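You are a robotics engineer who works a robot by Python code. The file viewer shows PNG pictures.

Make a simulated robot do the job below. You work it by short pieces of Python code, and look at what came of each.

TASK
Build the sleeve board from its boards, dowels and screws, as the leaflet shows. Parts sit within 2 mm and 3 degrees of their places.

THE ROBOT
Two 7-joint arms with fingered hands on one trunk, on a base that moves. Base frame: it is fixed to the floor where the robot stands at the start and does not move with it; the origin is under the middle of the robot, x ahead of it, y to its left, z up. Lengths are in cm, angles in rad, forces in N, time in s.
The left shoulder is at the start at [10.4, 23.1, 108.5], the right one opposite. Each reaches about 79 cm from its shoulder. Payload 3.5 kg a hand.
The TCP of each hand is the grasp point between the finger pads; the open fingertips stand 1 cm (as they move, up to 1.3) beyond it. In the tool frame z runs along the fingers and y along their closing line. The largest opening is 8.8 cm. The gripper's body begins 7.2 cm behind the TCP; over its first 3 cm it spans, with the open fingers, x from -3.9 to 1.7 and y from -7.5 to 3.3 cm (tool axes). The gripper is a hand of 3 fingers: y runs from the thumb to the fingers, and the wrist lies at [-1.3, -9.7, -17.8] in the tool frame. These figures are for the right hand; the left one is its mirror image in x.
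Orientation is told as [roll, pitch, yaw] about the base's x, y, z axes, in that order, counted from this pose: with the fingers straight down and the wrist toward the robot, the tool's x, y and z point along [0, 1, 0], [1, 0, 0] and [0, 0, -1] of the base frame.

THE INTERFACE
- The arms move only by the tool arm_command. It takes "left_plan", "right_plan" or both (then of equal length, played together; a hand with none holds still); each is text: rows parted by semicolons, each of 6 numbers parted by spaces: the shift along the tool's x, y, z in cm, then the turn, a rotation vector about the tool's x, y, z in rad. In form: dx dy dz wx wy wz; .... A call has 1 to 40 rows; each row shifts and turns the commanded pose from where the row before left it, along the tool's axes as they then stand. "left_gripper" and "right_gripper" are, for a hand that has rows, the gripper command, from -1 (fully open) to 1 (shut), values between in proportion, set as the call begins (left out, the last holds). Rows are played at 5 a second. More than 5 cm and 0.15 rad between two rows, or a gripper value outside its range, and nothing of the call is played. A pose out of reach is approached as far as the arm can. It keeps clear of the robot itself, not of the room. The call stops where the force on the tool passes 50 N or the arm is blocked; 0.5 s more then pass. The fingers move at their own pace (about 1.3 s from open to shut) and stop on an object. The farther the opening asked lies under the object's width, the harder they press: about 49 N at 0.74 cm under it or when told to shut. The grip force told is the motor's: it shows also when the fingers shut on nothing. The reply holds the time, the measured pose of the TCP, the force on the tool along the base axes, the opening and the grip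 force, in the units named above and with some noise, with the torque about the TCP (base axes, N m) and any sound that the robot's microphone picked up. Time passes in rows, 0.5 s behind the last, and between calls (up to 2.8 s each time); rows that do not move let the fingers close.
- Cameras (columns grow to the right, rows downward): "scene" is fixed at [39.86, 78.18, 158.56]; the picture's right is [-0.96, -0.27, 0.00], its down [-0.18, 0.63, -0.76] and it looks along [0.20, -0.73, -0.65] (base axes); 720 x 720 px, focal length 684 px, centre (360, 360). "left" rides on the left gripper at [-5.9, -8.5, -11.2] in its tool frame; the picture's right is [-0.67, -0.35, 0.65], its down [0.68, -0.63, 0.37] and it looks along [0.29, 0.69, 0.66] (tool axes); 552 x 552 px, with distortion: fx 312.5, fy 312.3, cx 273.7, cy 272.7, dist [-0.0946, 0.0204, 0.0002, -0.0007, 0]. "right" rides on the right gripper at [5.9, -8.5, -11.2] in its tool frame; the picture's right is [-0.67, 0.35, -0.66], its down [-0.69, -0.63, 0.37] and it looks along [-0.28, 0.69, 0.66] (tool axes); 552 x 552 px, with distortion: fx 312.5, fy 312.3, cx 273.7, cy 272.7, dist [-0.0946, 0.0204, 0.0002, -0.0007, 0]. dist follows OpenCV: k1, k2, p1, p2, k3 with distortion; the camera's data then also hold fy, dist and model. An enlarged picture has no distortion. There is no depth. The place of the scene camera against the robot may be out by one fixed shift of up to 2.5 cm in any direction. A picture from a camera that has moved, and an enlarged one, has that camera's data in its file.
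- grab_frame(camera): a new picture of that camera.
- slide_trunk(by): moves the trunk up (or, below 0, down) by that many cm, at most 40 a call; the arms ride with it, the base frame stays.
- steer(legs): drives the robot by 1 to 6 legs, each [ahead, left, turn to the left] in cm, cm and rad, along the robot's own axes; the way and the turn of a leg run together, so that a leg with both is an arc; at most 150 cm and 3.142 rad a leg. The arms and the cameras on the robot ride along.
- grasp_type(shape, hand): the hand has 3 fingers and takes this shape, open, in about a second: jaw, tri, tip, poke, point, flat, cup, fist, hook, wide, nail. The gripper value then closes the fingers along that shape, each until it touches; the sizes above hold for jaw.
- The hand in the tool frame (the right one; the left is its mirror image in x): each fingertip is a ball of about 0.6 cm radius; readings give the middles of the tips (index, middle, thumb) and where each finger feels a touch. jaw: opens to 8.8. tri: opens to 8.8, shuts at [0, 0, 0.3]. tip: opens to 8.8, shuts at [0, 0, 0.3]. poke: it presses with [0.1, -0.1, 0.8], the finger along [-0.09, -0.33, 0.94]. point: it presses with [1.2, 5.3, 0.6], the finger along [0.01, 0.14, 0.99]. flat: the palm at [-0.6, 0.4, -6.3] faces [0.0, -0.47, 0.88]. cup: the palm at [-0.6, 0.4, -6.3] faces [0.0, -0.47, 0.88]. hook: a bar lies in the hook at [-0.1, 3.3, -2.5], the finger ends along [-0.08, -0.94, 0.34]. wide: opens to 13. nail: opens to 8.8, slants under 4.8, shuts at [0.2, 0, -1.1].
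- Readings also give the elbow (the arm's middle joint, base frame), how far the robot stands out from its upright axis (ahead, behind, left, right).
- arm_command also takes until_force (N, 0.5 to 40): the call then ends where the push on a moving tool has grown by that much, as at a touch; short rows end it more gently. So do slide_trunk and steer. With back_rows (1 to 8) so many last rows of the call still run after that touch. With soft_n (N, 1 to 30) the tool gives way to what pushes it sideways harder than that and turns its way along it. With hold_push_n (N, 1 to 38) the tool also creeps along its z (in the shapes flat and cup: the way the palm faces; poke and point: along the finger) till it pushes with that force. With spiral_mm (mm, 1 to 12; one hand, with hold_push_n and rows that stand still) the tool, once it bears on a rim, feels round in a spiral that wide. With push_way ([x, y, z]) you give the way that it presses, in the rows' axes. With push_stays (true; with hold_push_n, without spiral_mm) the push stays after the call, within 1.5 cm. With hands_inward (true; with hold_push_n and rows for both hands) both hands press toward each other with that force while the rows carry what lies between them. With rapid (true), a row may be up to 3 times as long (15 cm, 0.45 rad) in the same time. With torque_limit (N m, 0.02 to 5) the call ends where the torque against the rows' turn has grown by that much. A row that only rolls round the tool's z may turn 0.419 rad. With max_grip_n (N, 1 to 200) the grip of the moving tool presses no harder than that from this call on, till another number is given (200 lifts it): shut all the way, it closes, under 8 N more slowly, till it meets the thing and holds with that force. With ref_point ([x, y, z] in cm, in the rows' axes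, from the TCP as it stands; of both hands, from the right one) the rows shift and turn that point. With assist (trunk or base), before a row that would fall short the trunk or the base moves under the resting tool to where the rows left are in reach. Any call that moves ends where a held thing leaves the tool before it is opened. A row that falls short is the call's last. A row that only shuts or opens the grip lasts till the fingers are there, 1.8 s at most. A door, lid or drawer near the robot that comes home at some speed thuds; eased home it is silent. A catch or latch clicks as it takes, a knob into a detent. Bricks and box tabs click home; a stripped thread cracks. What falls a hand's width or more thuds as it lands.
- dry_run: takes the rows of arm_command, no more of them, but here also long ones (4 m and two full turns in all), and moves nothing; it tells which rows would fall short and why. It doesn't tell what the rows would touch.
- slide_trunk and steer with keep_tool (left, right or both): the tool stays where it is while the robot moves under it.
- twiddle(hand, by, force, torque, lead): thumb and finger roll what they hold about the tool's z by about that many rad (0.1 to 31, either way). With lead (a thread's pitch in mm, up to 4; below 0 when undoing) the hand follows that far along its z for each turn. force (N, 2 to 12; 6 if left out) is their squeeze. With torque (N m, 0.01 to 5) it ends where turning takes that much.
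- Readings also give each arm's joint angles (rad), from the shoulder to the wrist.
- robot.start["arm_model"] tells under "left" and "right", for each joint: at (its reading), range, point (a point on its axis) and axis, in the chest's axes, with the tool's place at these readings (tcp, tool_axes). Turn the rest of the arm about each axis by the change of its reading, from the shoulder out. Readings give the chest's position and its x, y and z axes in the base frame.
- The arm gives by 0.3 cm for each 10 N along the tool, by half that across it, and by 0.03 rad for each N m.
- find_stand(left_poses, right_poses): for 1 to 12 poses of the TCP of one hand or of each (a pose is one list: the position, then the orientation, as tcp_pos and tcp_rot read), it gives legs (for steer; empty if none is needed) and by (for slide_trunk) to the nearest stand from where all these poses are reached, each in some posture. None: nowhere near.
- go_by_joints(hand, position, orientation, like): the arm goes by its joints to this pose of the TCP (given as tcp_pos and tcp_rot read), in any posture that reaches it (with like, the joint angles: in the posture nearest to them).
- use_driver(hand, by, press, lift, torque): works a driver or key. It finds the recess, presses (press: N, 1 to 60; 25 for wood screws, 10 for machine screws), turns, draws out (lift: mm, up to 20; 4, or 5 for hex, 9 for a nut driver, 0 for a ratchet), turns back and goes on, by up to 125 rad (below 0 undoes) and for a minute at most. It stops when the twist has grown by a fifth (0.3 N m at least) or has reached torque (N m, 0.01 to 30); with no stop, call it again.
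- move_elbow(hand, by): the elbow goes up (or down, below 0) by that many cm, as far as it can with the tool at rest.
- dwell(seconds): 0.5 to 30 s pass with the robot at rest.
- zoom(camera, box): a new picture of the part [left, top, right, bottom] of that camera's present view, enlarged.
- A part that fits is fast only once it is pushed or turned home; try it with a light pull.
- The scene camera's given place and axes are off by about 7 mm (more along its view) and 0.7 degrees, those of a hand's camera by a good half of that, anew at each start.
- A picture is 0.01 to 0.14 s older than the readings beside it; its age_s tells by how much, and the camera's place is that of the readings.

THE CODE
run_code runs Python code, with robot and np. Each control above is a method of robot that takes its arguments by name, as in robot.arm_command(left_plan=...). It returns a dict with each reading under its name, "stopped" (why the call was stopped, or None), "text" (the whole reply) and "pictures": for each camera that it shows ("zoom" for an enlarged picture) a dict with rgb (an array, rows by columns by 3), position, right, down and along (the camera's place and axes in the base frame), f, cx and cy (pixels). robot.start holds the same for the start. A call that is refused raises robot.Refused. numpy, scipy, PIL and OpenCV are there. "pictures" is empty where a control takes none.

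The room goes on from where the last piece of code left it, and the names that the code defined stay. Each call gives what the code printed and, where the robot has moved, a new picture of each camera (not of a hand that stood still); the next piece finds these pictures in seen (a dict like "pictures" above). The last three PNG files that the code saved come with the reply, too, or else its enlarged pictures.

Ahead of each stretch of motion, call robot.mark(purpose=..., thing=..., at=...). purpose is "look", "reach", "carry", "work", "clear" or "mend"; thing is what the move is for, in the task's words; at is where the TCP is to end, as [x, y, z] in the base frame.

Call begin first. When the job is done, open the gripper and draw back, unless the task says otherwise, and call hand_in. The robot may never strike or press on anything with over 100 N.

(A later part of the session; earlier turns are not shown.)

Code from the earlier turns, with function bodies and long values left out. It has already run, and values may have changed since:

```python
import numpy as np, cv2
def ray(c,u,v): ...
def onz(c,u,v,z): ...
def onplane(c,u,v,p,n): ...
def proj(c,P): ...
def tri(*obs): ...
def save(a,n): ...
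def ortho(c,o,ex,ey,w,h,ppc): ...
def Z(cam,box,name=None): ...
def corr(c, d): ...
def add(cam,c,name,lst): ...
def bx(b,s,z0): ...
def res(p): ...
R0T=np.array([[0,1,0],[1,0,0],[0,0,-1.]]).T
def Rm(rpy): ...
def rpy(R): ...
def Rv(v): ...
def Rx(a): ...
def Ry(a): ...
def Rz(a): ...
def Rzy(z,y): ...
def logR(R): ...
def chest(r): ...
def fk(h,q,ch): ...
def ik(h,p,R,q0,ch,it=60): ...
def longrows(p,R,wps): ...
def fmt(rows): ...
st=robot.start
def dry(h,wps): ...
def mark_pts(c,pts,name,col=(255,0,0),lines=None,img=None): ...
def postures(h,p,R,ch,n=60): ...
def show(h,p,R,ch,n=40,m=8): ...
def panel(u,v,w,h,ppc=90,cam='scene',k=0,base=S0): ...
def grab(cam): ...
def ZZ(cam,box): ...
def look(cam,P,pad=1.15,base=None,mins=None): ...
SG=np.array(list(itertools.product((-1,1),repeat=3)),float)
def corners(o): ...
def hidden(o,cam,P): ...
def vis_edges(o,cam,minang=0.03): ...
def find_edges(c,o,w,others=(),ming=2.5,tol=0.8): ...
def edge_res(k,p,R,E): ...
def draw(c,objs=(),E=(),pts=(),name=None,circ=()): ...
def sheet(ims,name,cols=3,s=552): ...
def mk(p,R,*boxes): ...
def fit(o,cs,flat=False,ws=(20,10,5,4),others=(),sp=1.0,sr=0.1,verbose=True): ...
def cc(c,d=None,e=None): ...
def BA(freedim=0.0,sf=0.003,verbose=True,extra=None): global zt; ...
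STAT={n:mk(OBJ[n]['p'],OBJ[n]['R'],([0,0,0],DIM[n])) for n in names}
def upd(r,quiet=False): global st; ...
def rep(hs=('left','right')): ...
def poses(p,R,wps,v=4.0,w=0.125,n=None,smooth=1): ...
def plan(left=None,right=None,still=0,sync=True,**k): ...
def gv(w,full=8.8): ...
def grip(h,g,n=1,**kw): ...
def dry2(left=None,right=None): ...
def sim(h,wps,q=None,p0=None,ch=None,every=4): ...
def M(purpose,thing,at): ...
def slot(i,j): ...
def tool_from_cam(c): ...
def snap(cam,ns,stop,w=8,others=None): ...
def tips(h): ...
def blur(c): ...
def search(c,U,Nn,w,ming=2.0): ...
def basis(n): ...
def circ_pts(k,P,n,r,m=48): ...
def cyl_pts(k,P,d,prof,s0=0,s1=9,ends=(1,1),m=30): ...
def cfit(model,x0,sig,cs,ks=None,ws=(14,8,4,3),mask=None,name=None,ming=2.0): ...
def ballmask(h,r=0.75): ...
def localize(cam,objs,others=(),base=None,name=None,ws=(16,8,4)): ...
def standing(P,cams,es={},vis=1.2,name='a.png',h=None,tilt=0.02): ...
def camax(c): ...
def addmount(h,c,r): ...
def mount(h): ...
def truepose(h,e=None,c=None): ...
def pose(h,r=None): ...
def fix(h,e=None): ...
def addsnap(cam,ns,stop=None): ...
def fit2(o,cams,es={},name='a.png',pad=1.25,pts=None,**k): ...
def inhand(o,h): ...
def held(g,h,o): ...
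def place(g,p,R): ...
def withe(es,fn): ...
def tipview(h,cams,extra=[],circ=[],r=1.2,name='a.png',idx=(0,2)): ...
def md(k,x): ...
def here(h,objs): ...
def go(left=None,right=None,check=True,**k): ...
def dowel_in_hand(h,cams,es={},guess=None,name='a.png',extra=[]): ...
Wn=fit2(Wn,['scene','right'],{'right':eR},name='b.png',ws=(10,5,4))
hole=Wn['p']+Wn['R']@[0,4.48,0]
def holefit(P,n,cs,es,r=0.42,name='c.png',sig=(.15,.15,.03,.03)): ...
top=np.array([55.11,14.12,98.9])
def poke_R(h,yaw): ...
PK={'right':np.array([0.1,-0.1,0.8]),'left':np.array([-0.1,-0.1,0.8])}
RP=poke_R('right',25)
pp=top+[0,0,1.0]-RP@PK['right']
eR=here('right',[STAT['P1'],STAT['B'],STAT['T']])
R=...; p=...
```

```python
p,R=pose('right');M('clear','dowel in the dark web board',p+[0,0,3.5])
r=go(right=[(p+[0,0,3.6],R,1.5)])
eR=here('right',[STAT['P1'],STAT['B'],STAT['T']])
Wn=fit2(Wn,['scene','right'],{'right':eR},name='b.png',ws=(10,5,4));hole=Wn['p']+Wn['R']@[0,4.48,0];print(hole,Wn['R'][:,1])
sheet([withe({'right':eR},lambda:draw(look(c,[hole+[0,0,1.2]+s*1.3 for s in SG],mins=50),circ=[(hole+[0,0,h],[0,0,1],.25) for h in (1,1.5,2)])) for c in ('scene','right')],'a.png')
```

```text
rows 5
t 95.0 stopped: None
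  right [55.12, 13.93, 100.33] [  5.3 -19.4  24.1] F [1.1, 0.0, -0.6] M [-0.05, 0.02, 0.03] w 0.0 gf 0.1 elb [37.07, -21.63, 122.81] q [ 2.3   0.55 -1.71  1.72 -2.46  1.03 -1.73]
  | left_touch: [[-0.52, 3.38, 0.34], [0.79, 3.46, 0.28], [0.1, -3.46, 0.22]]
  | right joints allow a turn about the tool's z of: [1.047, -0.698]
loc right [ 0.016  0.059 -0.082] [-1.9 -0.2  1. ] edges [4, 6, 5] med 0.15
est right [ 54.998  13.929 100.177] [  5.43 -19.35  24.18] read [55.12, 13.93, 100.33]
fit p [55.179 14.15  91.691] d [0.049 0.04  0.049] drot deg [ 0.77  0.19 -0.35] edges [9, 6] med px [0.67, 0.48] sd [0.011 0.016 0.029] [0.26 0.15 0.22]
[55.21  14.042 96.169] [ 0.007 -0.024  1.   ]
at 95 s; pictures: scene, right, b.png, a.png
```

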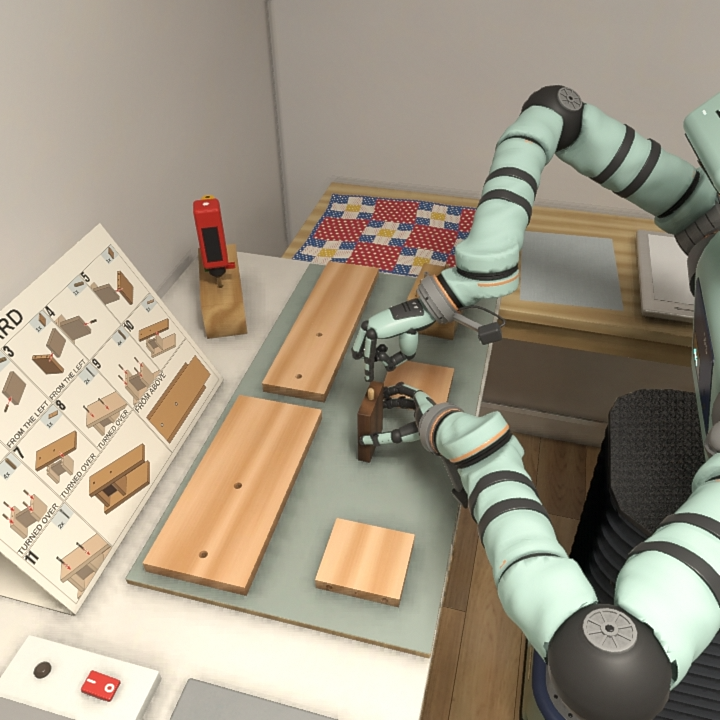

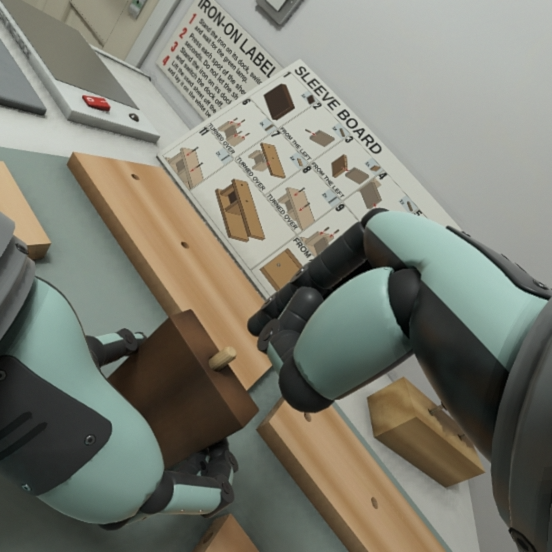

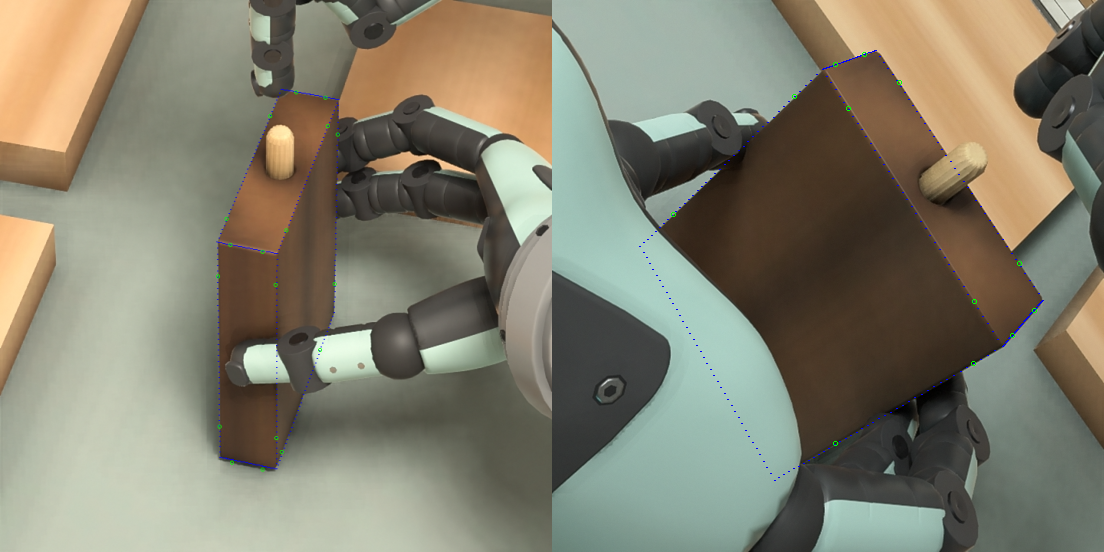

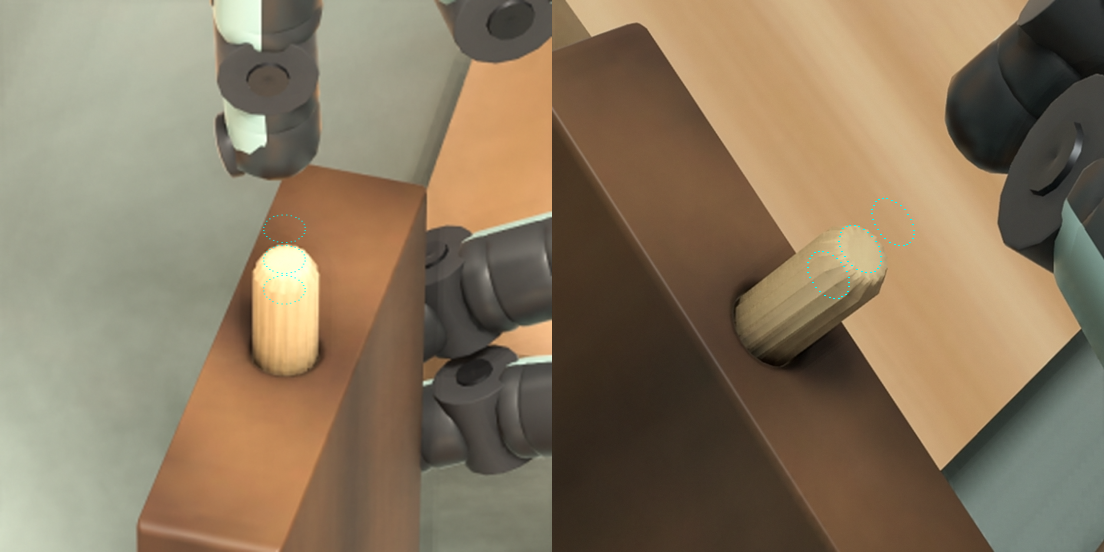

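```python
p,R=pose('right');M('work','dowel into the dark web board',p+[0,0,-3])
r=go(right=[(p+[-0.1,-0.03,-1.3],R,1.0),(p+[-0.1,-0.03,-2.6],R,0.4)],quiet=True);print(st['right_tcp_pos'],st['right_contact_force'])
r=upd(robot.arm_command(right_plan=fmt([np.zeros(6)]*8),hold_push_n=36));print(st['right_fingertips'])
sheet([look(c,[hole+[0,0,1.2]+s*1.3 for s in SG],mins=50)['rgb'] for c in ('scene','right')],'a.png')
```

```text
[54.79, 14.06, 98.27] [-0.1, 0.0, 11.4]
t 98.4 stopped: None
  left [54.51, 14.23, 92.17] [ 64.2   0.5 -90.9] F [2.0, 2.0, -3.0] M [-0.06, -0.01, 0.04] w 6.08 gf 20.2 elb [26.43, 49.01, 106.93] q [ 1.25  1.4  -1.16  2.3   0.44 -0.59  0.14]
  right [54.72, 14.07, 97.9] [  5.8 -20.4  23.9] F [0.0, -0.7, 36.2] M [0.09, 0.02, -0.02] w 0.0 gf 0.1 elb [37.77, -21.92, 121.24] q [ 2.25  0.53 -1.73  1.74 -2.56  1.04 -1.66]
  | left_touch: [[-0.42, 3.4, 0.31], [0.76, 3.49, 0.24], [-0.13, -3.63, 0.16]]
  | right_touch: [[0.12, 0.05, 0.43], -, -]
  | right joints allow a turn about the tool's z of: [1.222, -0.698]
[[0.23, 0.1, 0.33], [-0.83, -0.25, -3.94], [0.48, -0.27, -3.39]]
at 98 s; pictures: scene, right, a.png
```

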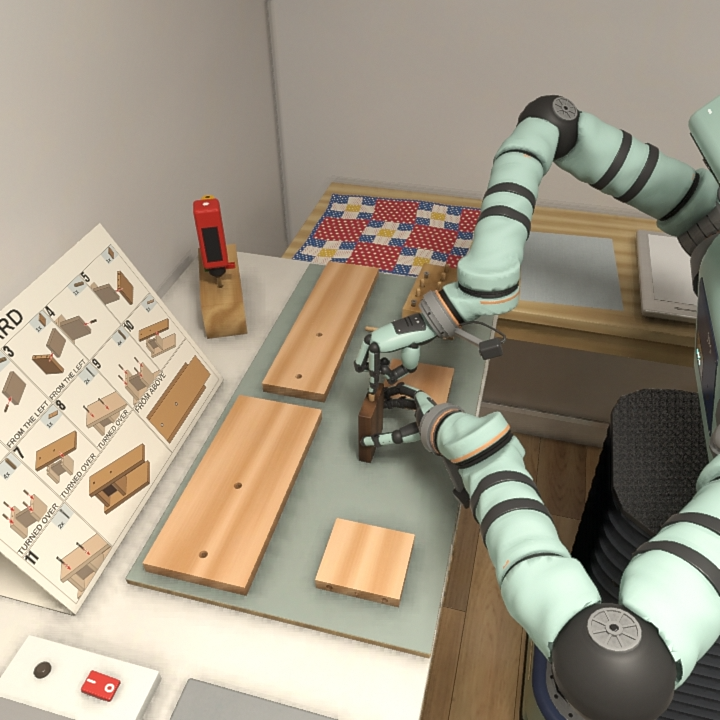

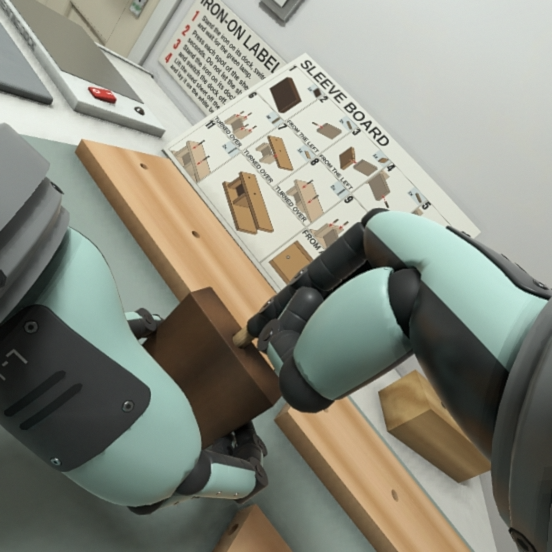

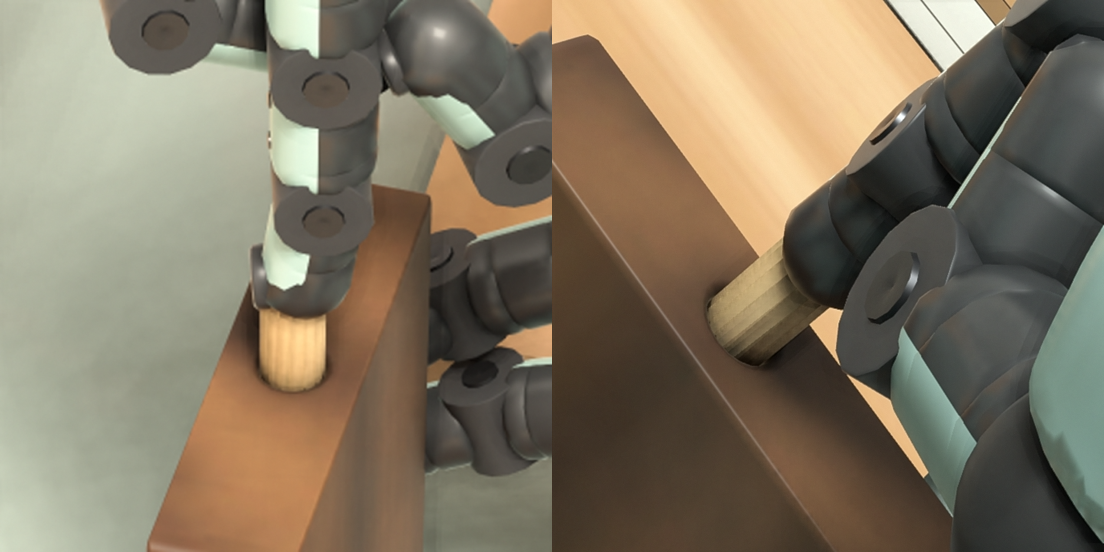

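```python
p,R=pose('right');M('clear','dowel in the dark web board',p+[0,-2,5])
r=go(right=[(p+[0,0,3.0],R,1.5),(p+[-0.5,-3,5.5],Rz(15)@Ry(-10)@R0T)])
eR=here('right',[STAT['P1'],STAT['B'],STAT['T']])
Wn=fit2(Wn,['scene','right'],{'right':eR},name='b.png',ws=(10,5,4));hole=Wn['p']+Wn['R']@[0,4.48,0];print(hole,Wn['R'][:,1])
sheet([withe({'right':eR},lambda:draw(look(c,[hole+[0,0,1.2]+s*1.3 for s in SG],mins=50),circ=[(hole+[0,0,h],[0,0,1],.25) for h in (1.1,)]+[(hole,[0,0,1],.41)])) for c in ('scene','right')],'a.png')
```

```text
rows 7
t 100.4 stopped: None
  right [54.47, 11.21, 101.95] [-0.7 -9.1 15.3] F [1.0, 0.0, 0.0] M [-0.02, -0.01, 0.02] w 0.0 gf 0.0 elb [34.96, -20.19, 125.68] q [ 2.42  0.52 -1.74  1.62 -2.13  1.22 -1.97]
  | left_touch: [[-0.54, 3.42, 0.35], [0.91, 3.55, 0.29], [0.14, -3.64, 0.13]]
  | right joints allow a turn about the tool's z of: [0.873, -0.698]
loc right [-0.024 -0.02   0.036] [ 0.1 -0.5  1.1] edges [4, 6, 5] med 0.09
est right [ 54.474  11.022 101.921] [-0.65 -9.11 15.3 ] read [54.47, 11.21, 101.95]
fit p [55.171 14.094 91.664] d [-0.008 -0.056 -0.027] drot deg [-0.51 -0.32  0.18] edges [9, 7] med px [0.54, 0.41] sd [0.01  0.01  0.025] [0.17 0.11 0.16]
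[55.177 14.026 96.144] [ 0.001 -0.015  1.   ]
at 100 s; pictures: scene, right, b.png, a.png
```

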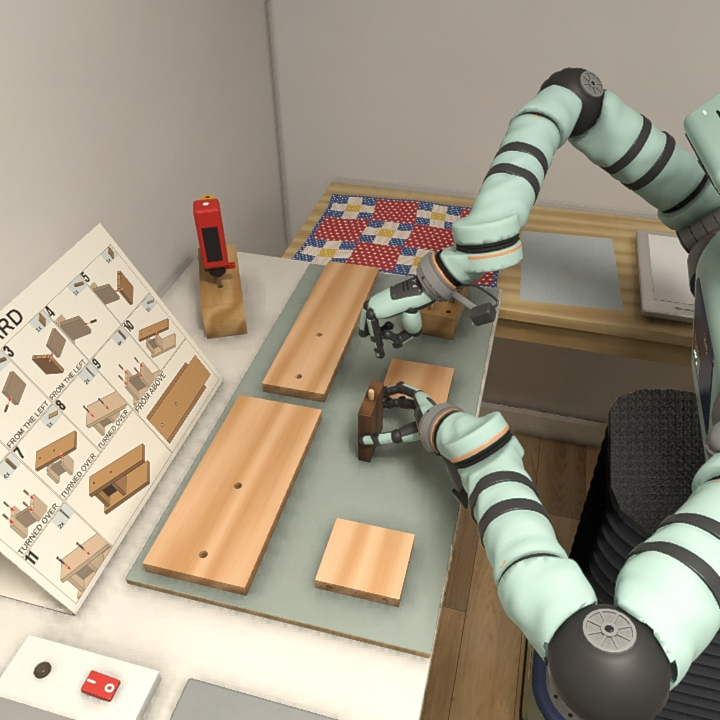

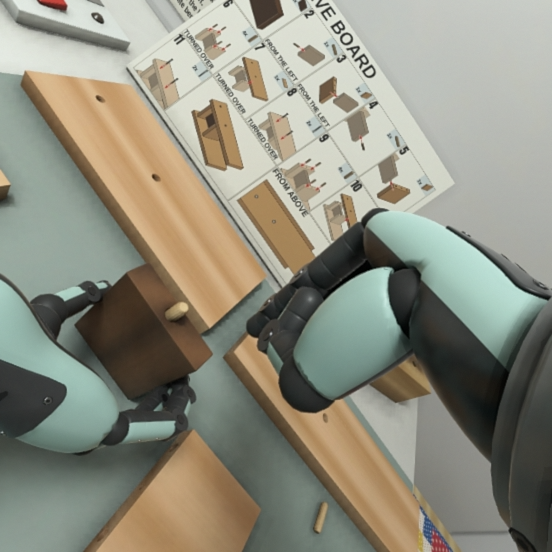

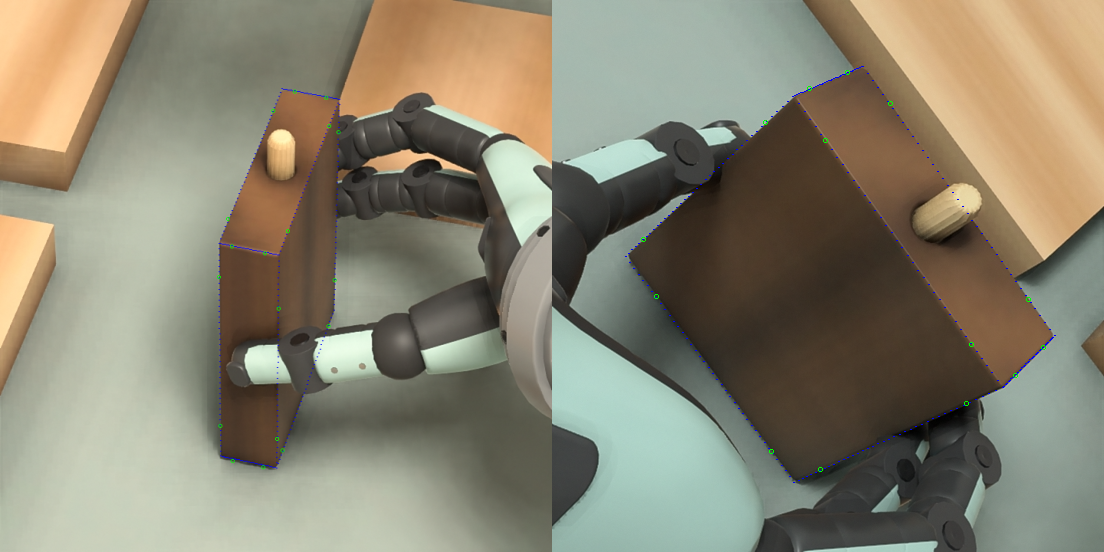

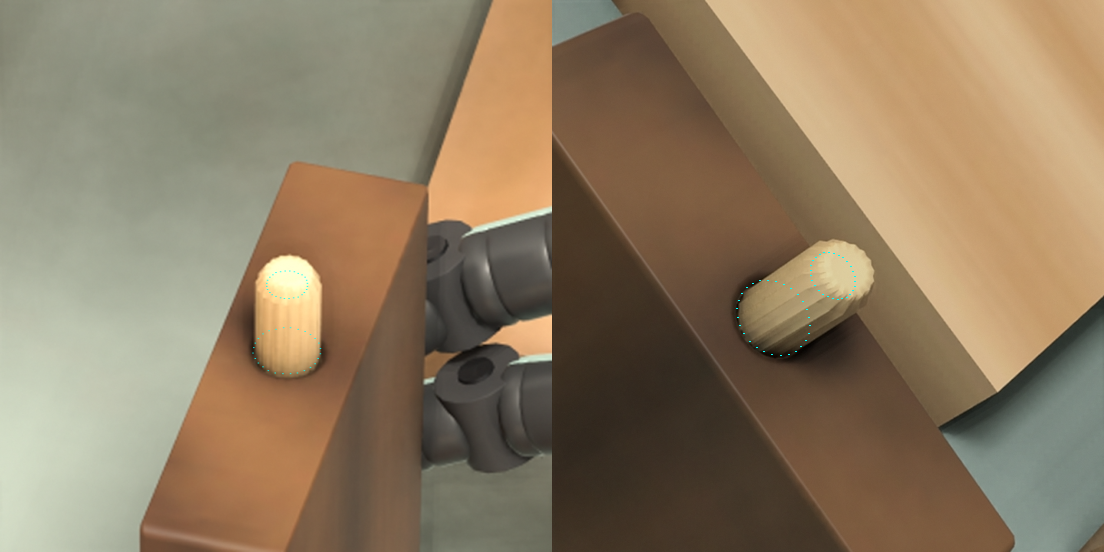

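```python
top=hole+[0,0,1.35];RP=poke_R('right',25);pp=top+[0.12,0.03,0]-RP@PK['right']
M('work','dowel into the dark web board',pp)
r=go(right=[(pp+[0,0,1.8],RP),(pp+[0,0,0.5],RP,1.0),(pp+[0,0,-0.6],RP,0.5)],quiet=True);print(st['right_tcp_pos'],st['right_contact_force'])
def down(h,d,n,**kw):
    p,R=pose(h);r=upd(robot.arm_command(**{h+'_plan':fmt([np.r_[R.T@np.array([0,0,-d/n]),0,0,0]]*n)},**kw),True)
    print(st[h+'_tcp_pos'],st[h+'_contact_force'],st.get(h+'_touch'),st[h+'_fingertips'][0],r['stopped'],[l for l in r['text'].split('\n') if 'heard' in l]);return r
r=down('right',2.0,10,until_force=min(40,43-st['right_contact_force'][2]))
sheet([look(c,[hole+[0,0,1.2]+s*1.3 for s in SG],mins=50)['rgb'] for c in ('scene','right')],'a.png')
```

```text
[55.32, 13.75, 97.56] [1.8, -0.8, 1.3]
[55.14, 13.79, 96.81] [2.9, -2.3, 24.1] [[0.15, 0.01, 0.36], None, None] [0.23, 0.1, 0.33] None []
at 105 s; pictures: scene, right, a.png
```

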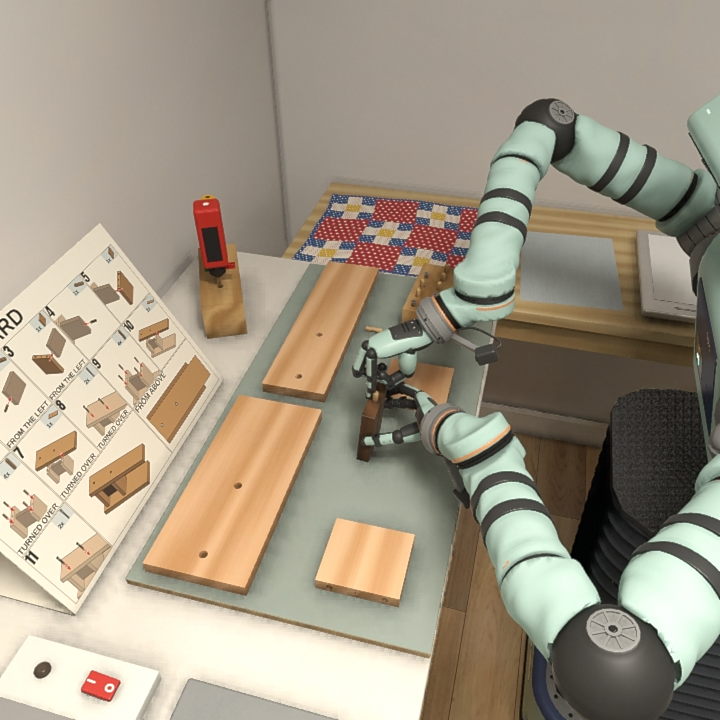

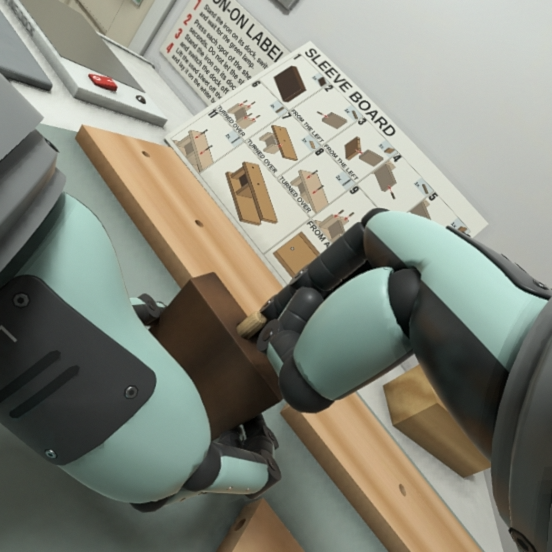

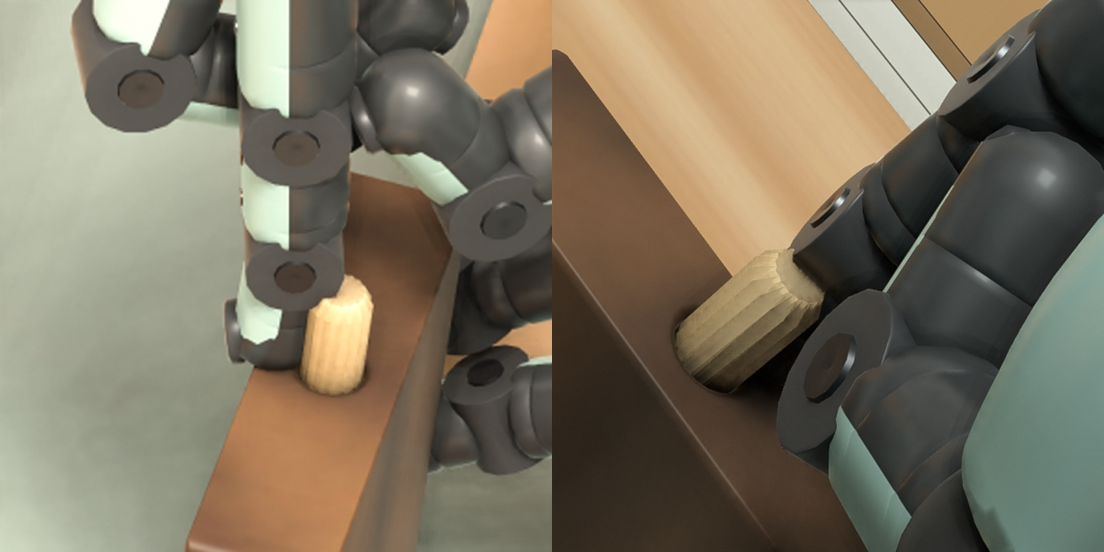

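```python
p,R=pose('right');M('mend','dowel in the dark web board',p+[0,0,2.2])
r=go(right=[(p+[0,0,3.0],R,1.0)]);rep(('left',))
eR=here('right',[STAT['P1'],STAT['B'],STAT['T']])
Wn=fit2(Wn,['scene','right'],{'right':eR},name='b.png',ws=(30,20,10,5,4));hole=Wn['p']+Wn['R']@[0,4.48,0];print(hole,Wn['R'][:,1])
x=standing(hole+Wn['R'][:,1]*1.35,['scene','right'],{'right':eR},vis=1.1,name='c.png',tilt=0.01);top=x[:3]
p,R=pose('right');print('tip-top',p+R@PK['right']-top)
withe({'right':eR},lambda:tipview('right',['scene','right'],[top,p+R@PK['right']],idx=(0,),r=1.5))
```

```text
rows 5
t 106.4 stopped: None
  right [55.26, 13.77, 98.58] [  5.4 -19.1  23.8] F [0.3, -0.7, -0.1] M [-0.01, 0.0, -0.01] w 0.0 gf 0.1 elb [37.54, -21.67, 122.2] q [ 2.28  0.54 -1.73  1.72 -2.49  1.02 -1.7 ]
  | left_touch: [[-0.56, 3.39, 0.43], [0.79, 3.56, 0.34], [0.18, -3.48, 0.1]]
  | right joints allow a turn about the tool's z of: [1.222, -0.698]
t 106.4 stopped: None
  left [54.49, 14.12, 92.11] [ 64.2   0.3 -90.9] F [0.3, -0.7, 0.1] M [-0.03, -0.03, -0.02] w 6.11 gf 19.6 elb [26.41, 49.27, 106.73] q [ 1.25  1.4  -1.15  2.31  0.44 -0.6   0.14]
  | left_touch: [[-0.56, 3.39, 0.43], [0.79, 3.56, 0.34], [0.18, -3.48, 0.1]]
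  | right joints allow a turn about the tool's z of: [1.222, -0.698]
loc right [0.028 0.05  0.057] [ 0.6 -0.4 -3.4] edges [3, 6, 5] med 0.09
est right [55.258 13.75  98.606] [  5.41 -19.07  23.79] read [55.26, 13.77, 98.58]
fit p [55.166 14.112 91.715] d [-0.005  0.019  0.051] drot deg [ 0.89 -1.17 -0.43] edges [9, 6] med px [0.46, 0.66] sd [0.01  0.021 0.026] [0.35 0.13 0.18]
[55.08  13.975 96.192] [-0.019 -0.031  0.999]
dowel top [55.055 13.929 97.577  0.002  0.031] [(59, 74), (64, 74)]
tip-top [0.281 0.047 0.252]
at 106 s; pictures: scene, right, b.png, c.png, a.png
```

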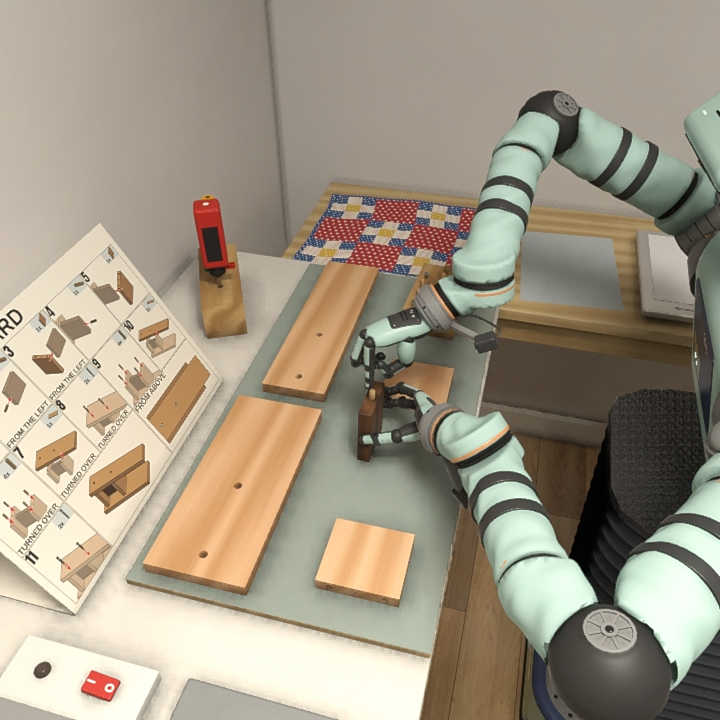

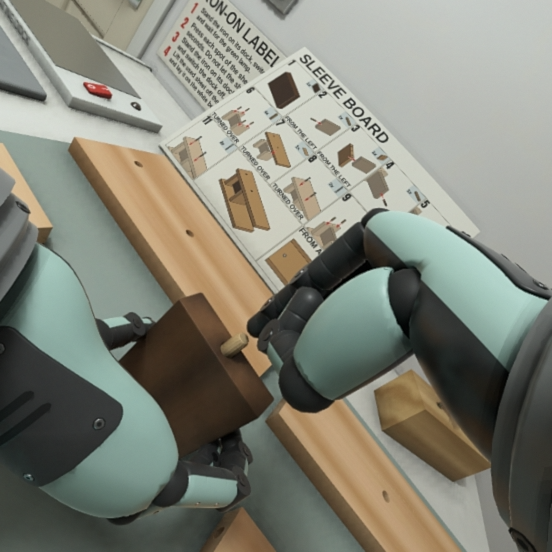

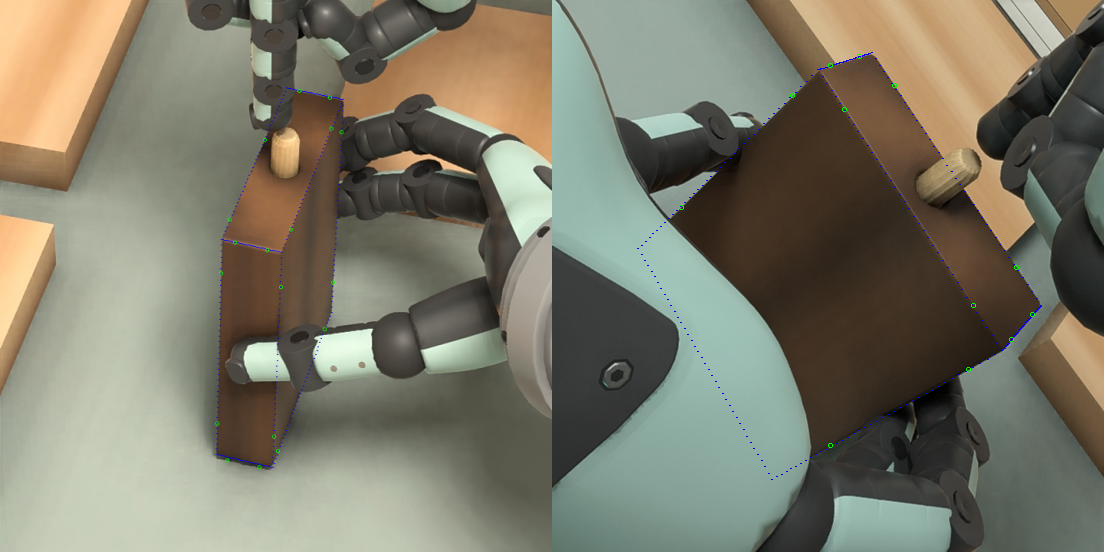

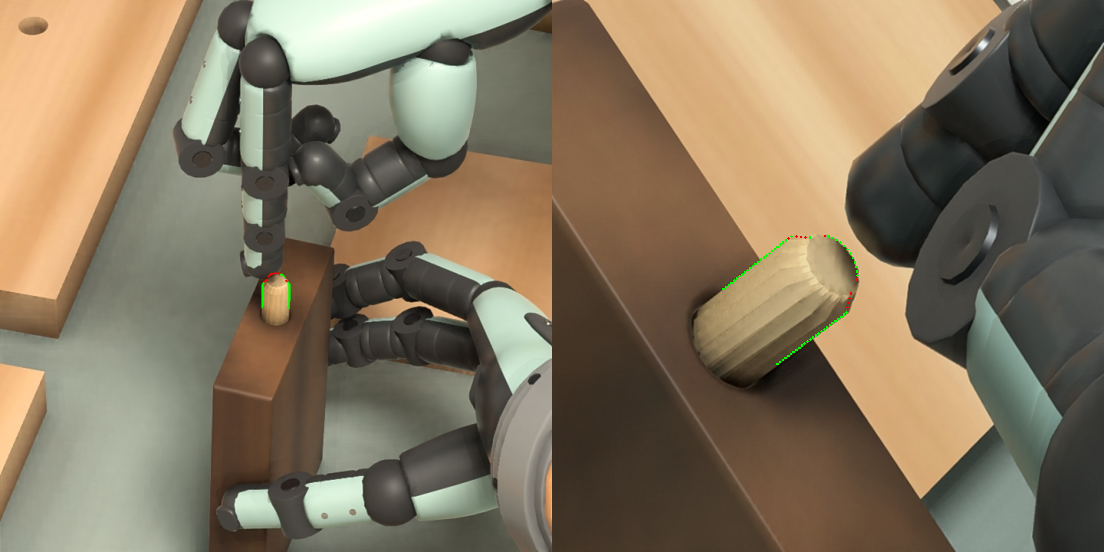

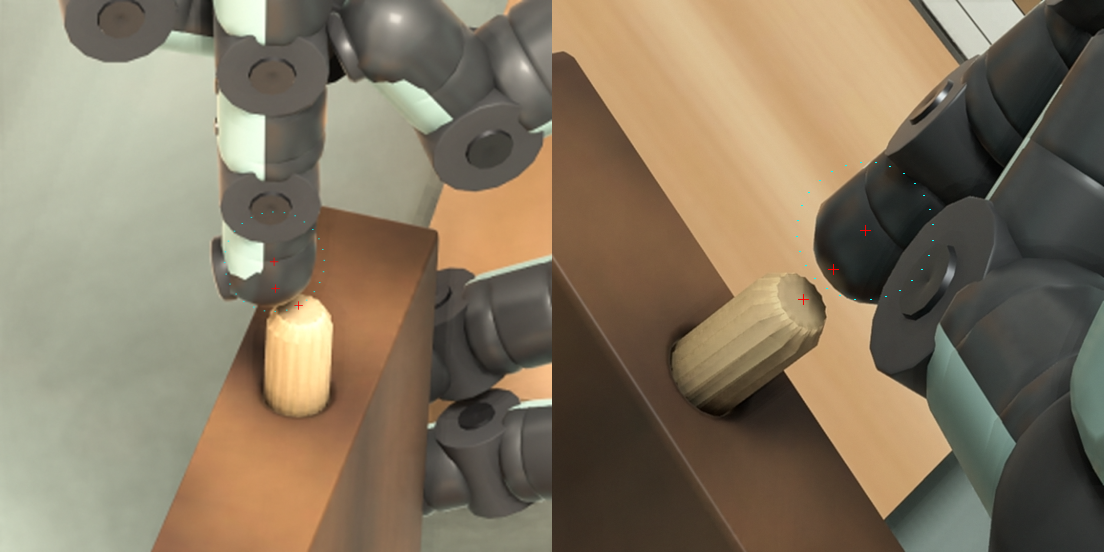

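```python
p,R=pose('right');M('work','dowel into the dark web board',p+[-0.35,0,-1])
r=go(right=[(p+[-0.37,-0.03,0.0],R,0.2),(p+[-0.37,-0.03,-1.0],R,0.35)],quiet=True);print(st['right_tcp_pos'],st['right_contact_force'],st.get('right_touch'))
ims=[look(c,[hole+[0,0,1.2]+s*1.3 for s in SG],mins=50)['rgb'] for c in ('scene','right')]
sheet(ims,'a.png')
```

```text
[54.87, 13.71, 98.11] [1.4, 1.1, 9.3] [[0.1, -0.04, 0.57], None, None]
at 108 s; pictures: scene, right, a.png
```

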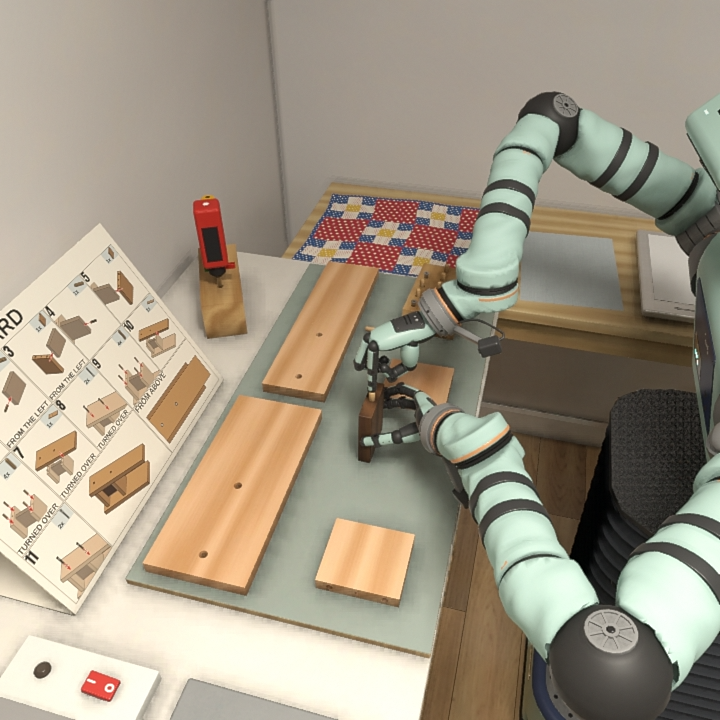

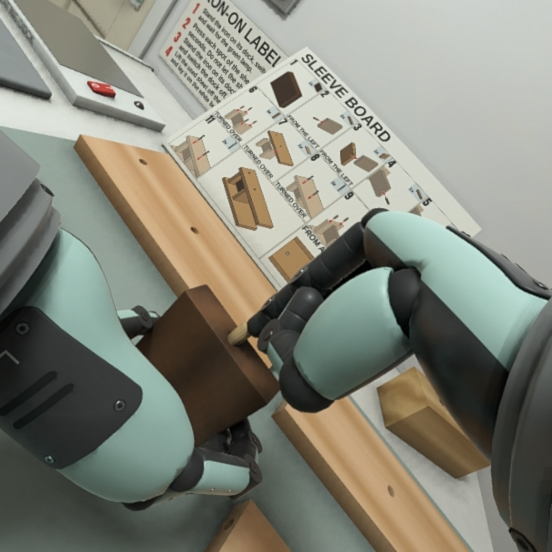

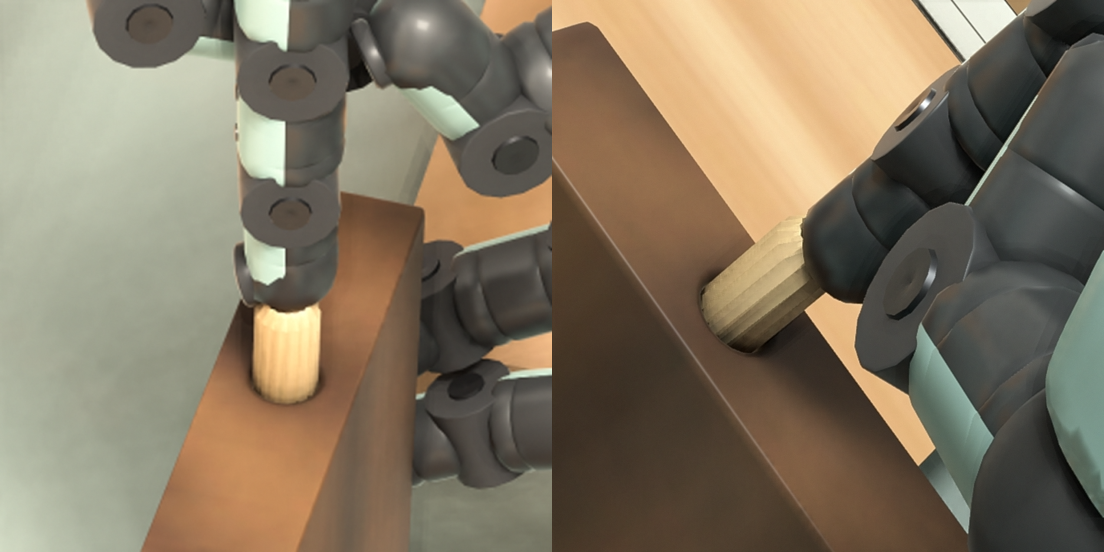

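```python
p,R=pose('right')
r=go(right=[(p+[0.0,0.14,-0.15],R,0.15),(p+[0.08,0.16,-2.4],R,0.2)],until_force=34,quiet=True);print(st['right_tcp_pos'],st['right_contact_force'],st.get('right_touch'),r['stopped'])
print([l for l in r['text'].split('\n') if 'heard' in l])
sheet([look(c,[hole+[0,0,1.2]+s*1.3 for s in SG],mins=50)['rgb'] for c in ('scene','right')],'a.png')
```

```text
[54.85, 14.0, 97.91] [0.3, -0.2, 6.6] [[0.16, 0.08, 0.71], None, None] stopped in row 14 (right hand): the force on the tool changed by as much as was asked; the commanded pose now lies on the row's line, as far along as the tool got
[]
at 111 s; pictures: scene, a.png
```

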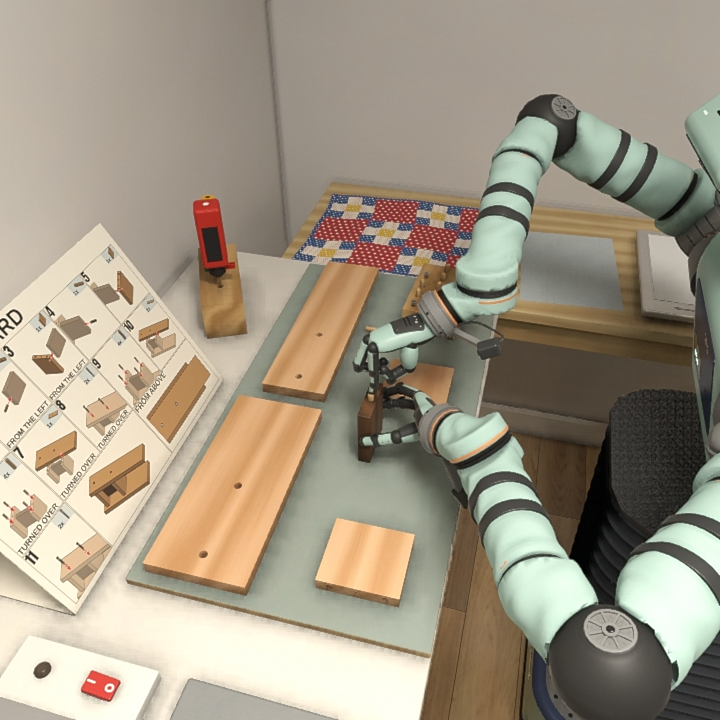

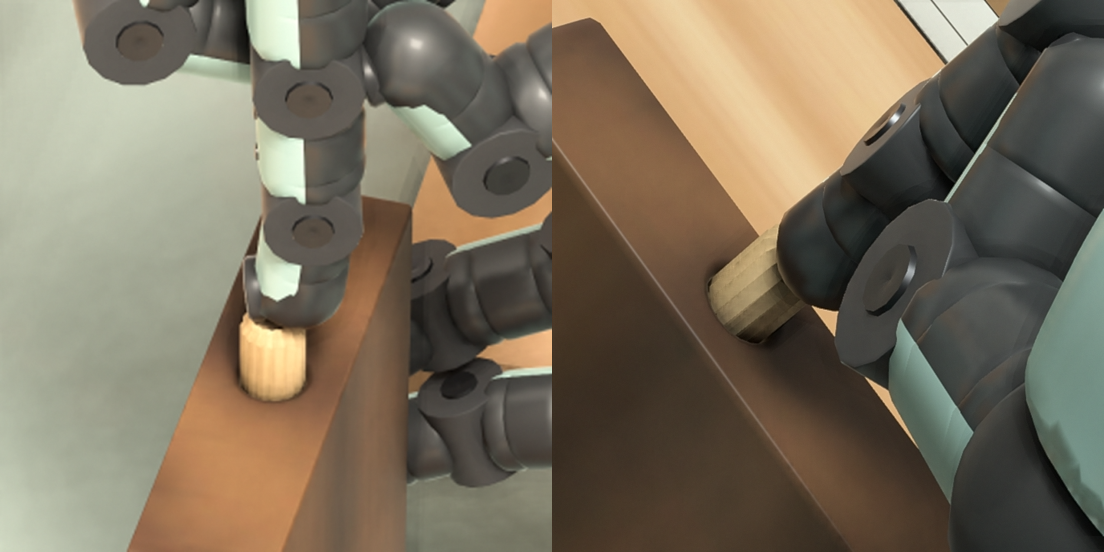

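```python
p,R=pose('right');M('clear','dowel in the dark web board',p+[0,-3,5])
r=go(right=[(p+[0,0,2.0],R,1.5),(p+[-1,-4,4.5],Rz(10)@Ry(-6)@R0T)])
eR=here('right',[STAT['P1'],STAT['B'],STAT['T'],STAT['P2']])
Wn=fit2(Wn,['scene','right'],{'right':eR},name='b.png',ws=(20,10,5,4));hole=Wn['p']+Wn['R']@[0,4.48,0];print(hole,Wn['R'][:,1])
x=standing(hole+Wn['R'][:,1]*1.1,['scene','right'],{'right':eR},vis=0.9,name='c.png',tilt=0.01);print(x[2]-hole[2])
sheet([withe({'right':eR},lambda:draw(look(c,[hole+[0,0,1.2]+s*1.3 for s in SG],mins=50),circ=[(hole+[0,0,h],[0,0,1],.25) for h in (1.1,)]+[(hole,[0,0,1],.41)])) for c in ('scene','right')],'a.png')
```

```text
rows 7
t 113.4 stopped: None
  right [53.96, 9.83, 102.0] [-0.1 -5.6 10.5] F [0.0, 0.6, -0.4] M [0.02, 0.02, 0.01] w 0.0 gf 0.0 elb [34.67, -20.5, 126.21] q [ 2.44  0.53 -1.74  1.61 -2.05  1.28 -1.99]
  | left_touch: [[-0.5, 3.41, 0.41], [0.96, 3.34, 0.32], [0.04, -3.55, 0.2]]
  | right joints allow a turn about the tool's z of: [0.873, -0.698]
loc right [-0.006 -0.001 -0.072] [-2.1 -0.6  0.3] edges [0, 5, 6, 7] med 0.12
est right [ 53.945   9.839 102.138] [-0.2  -5.49 10.51] read [53.96, 9.83, 102.0]
fit p [55.248 14.248 91.612] d [ 0.082  0.136 -0.104] drot deg [-1.88  1.09  0.68] edges [9, 7] med px [0.29, 0.32] sd [0.009 0.009 0.017] [0.14 0.11 0.14]
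[55.248 14.258 96.092] [0.    0.002 1.   ]
dowel top [55.247 14.247 97.141 -0.001  0.002] [(67, 74), (63, 74)]
1.0491855724651202
at 113 s; pictures: scene, right, b.png, c.png, a.png
```

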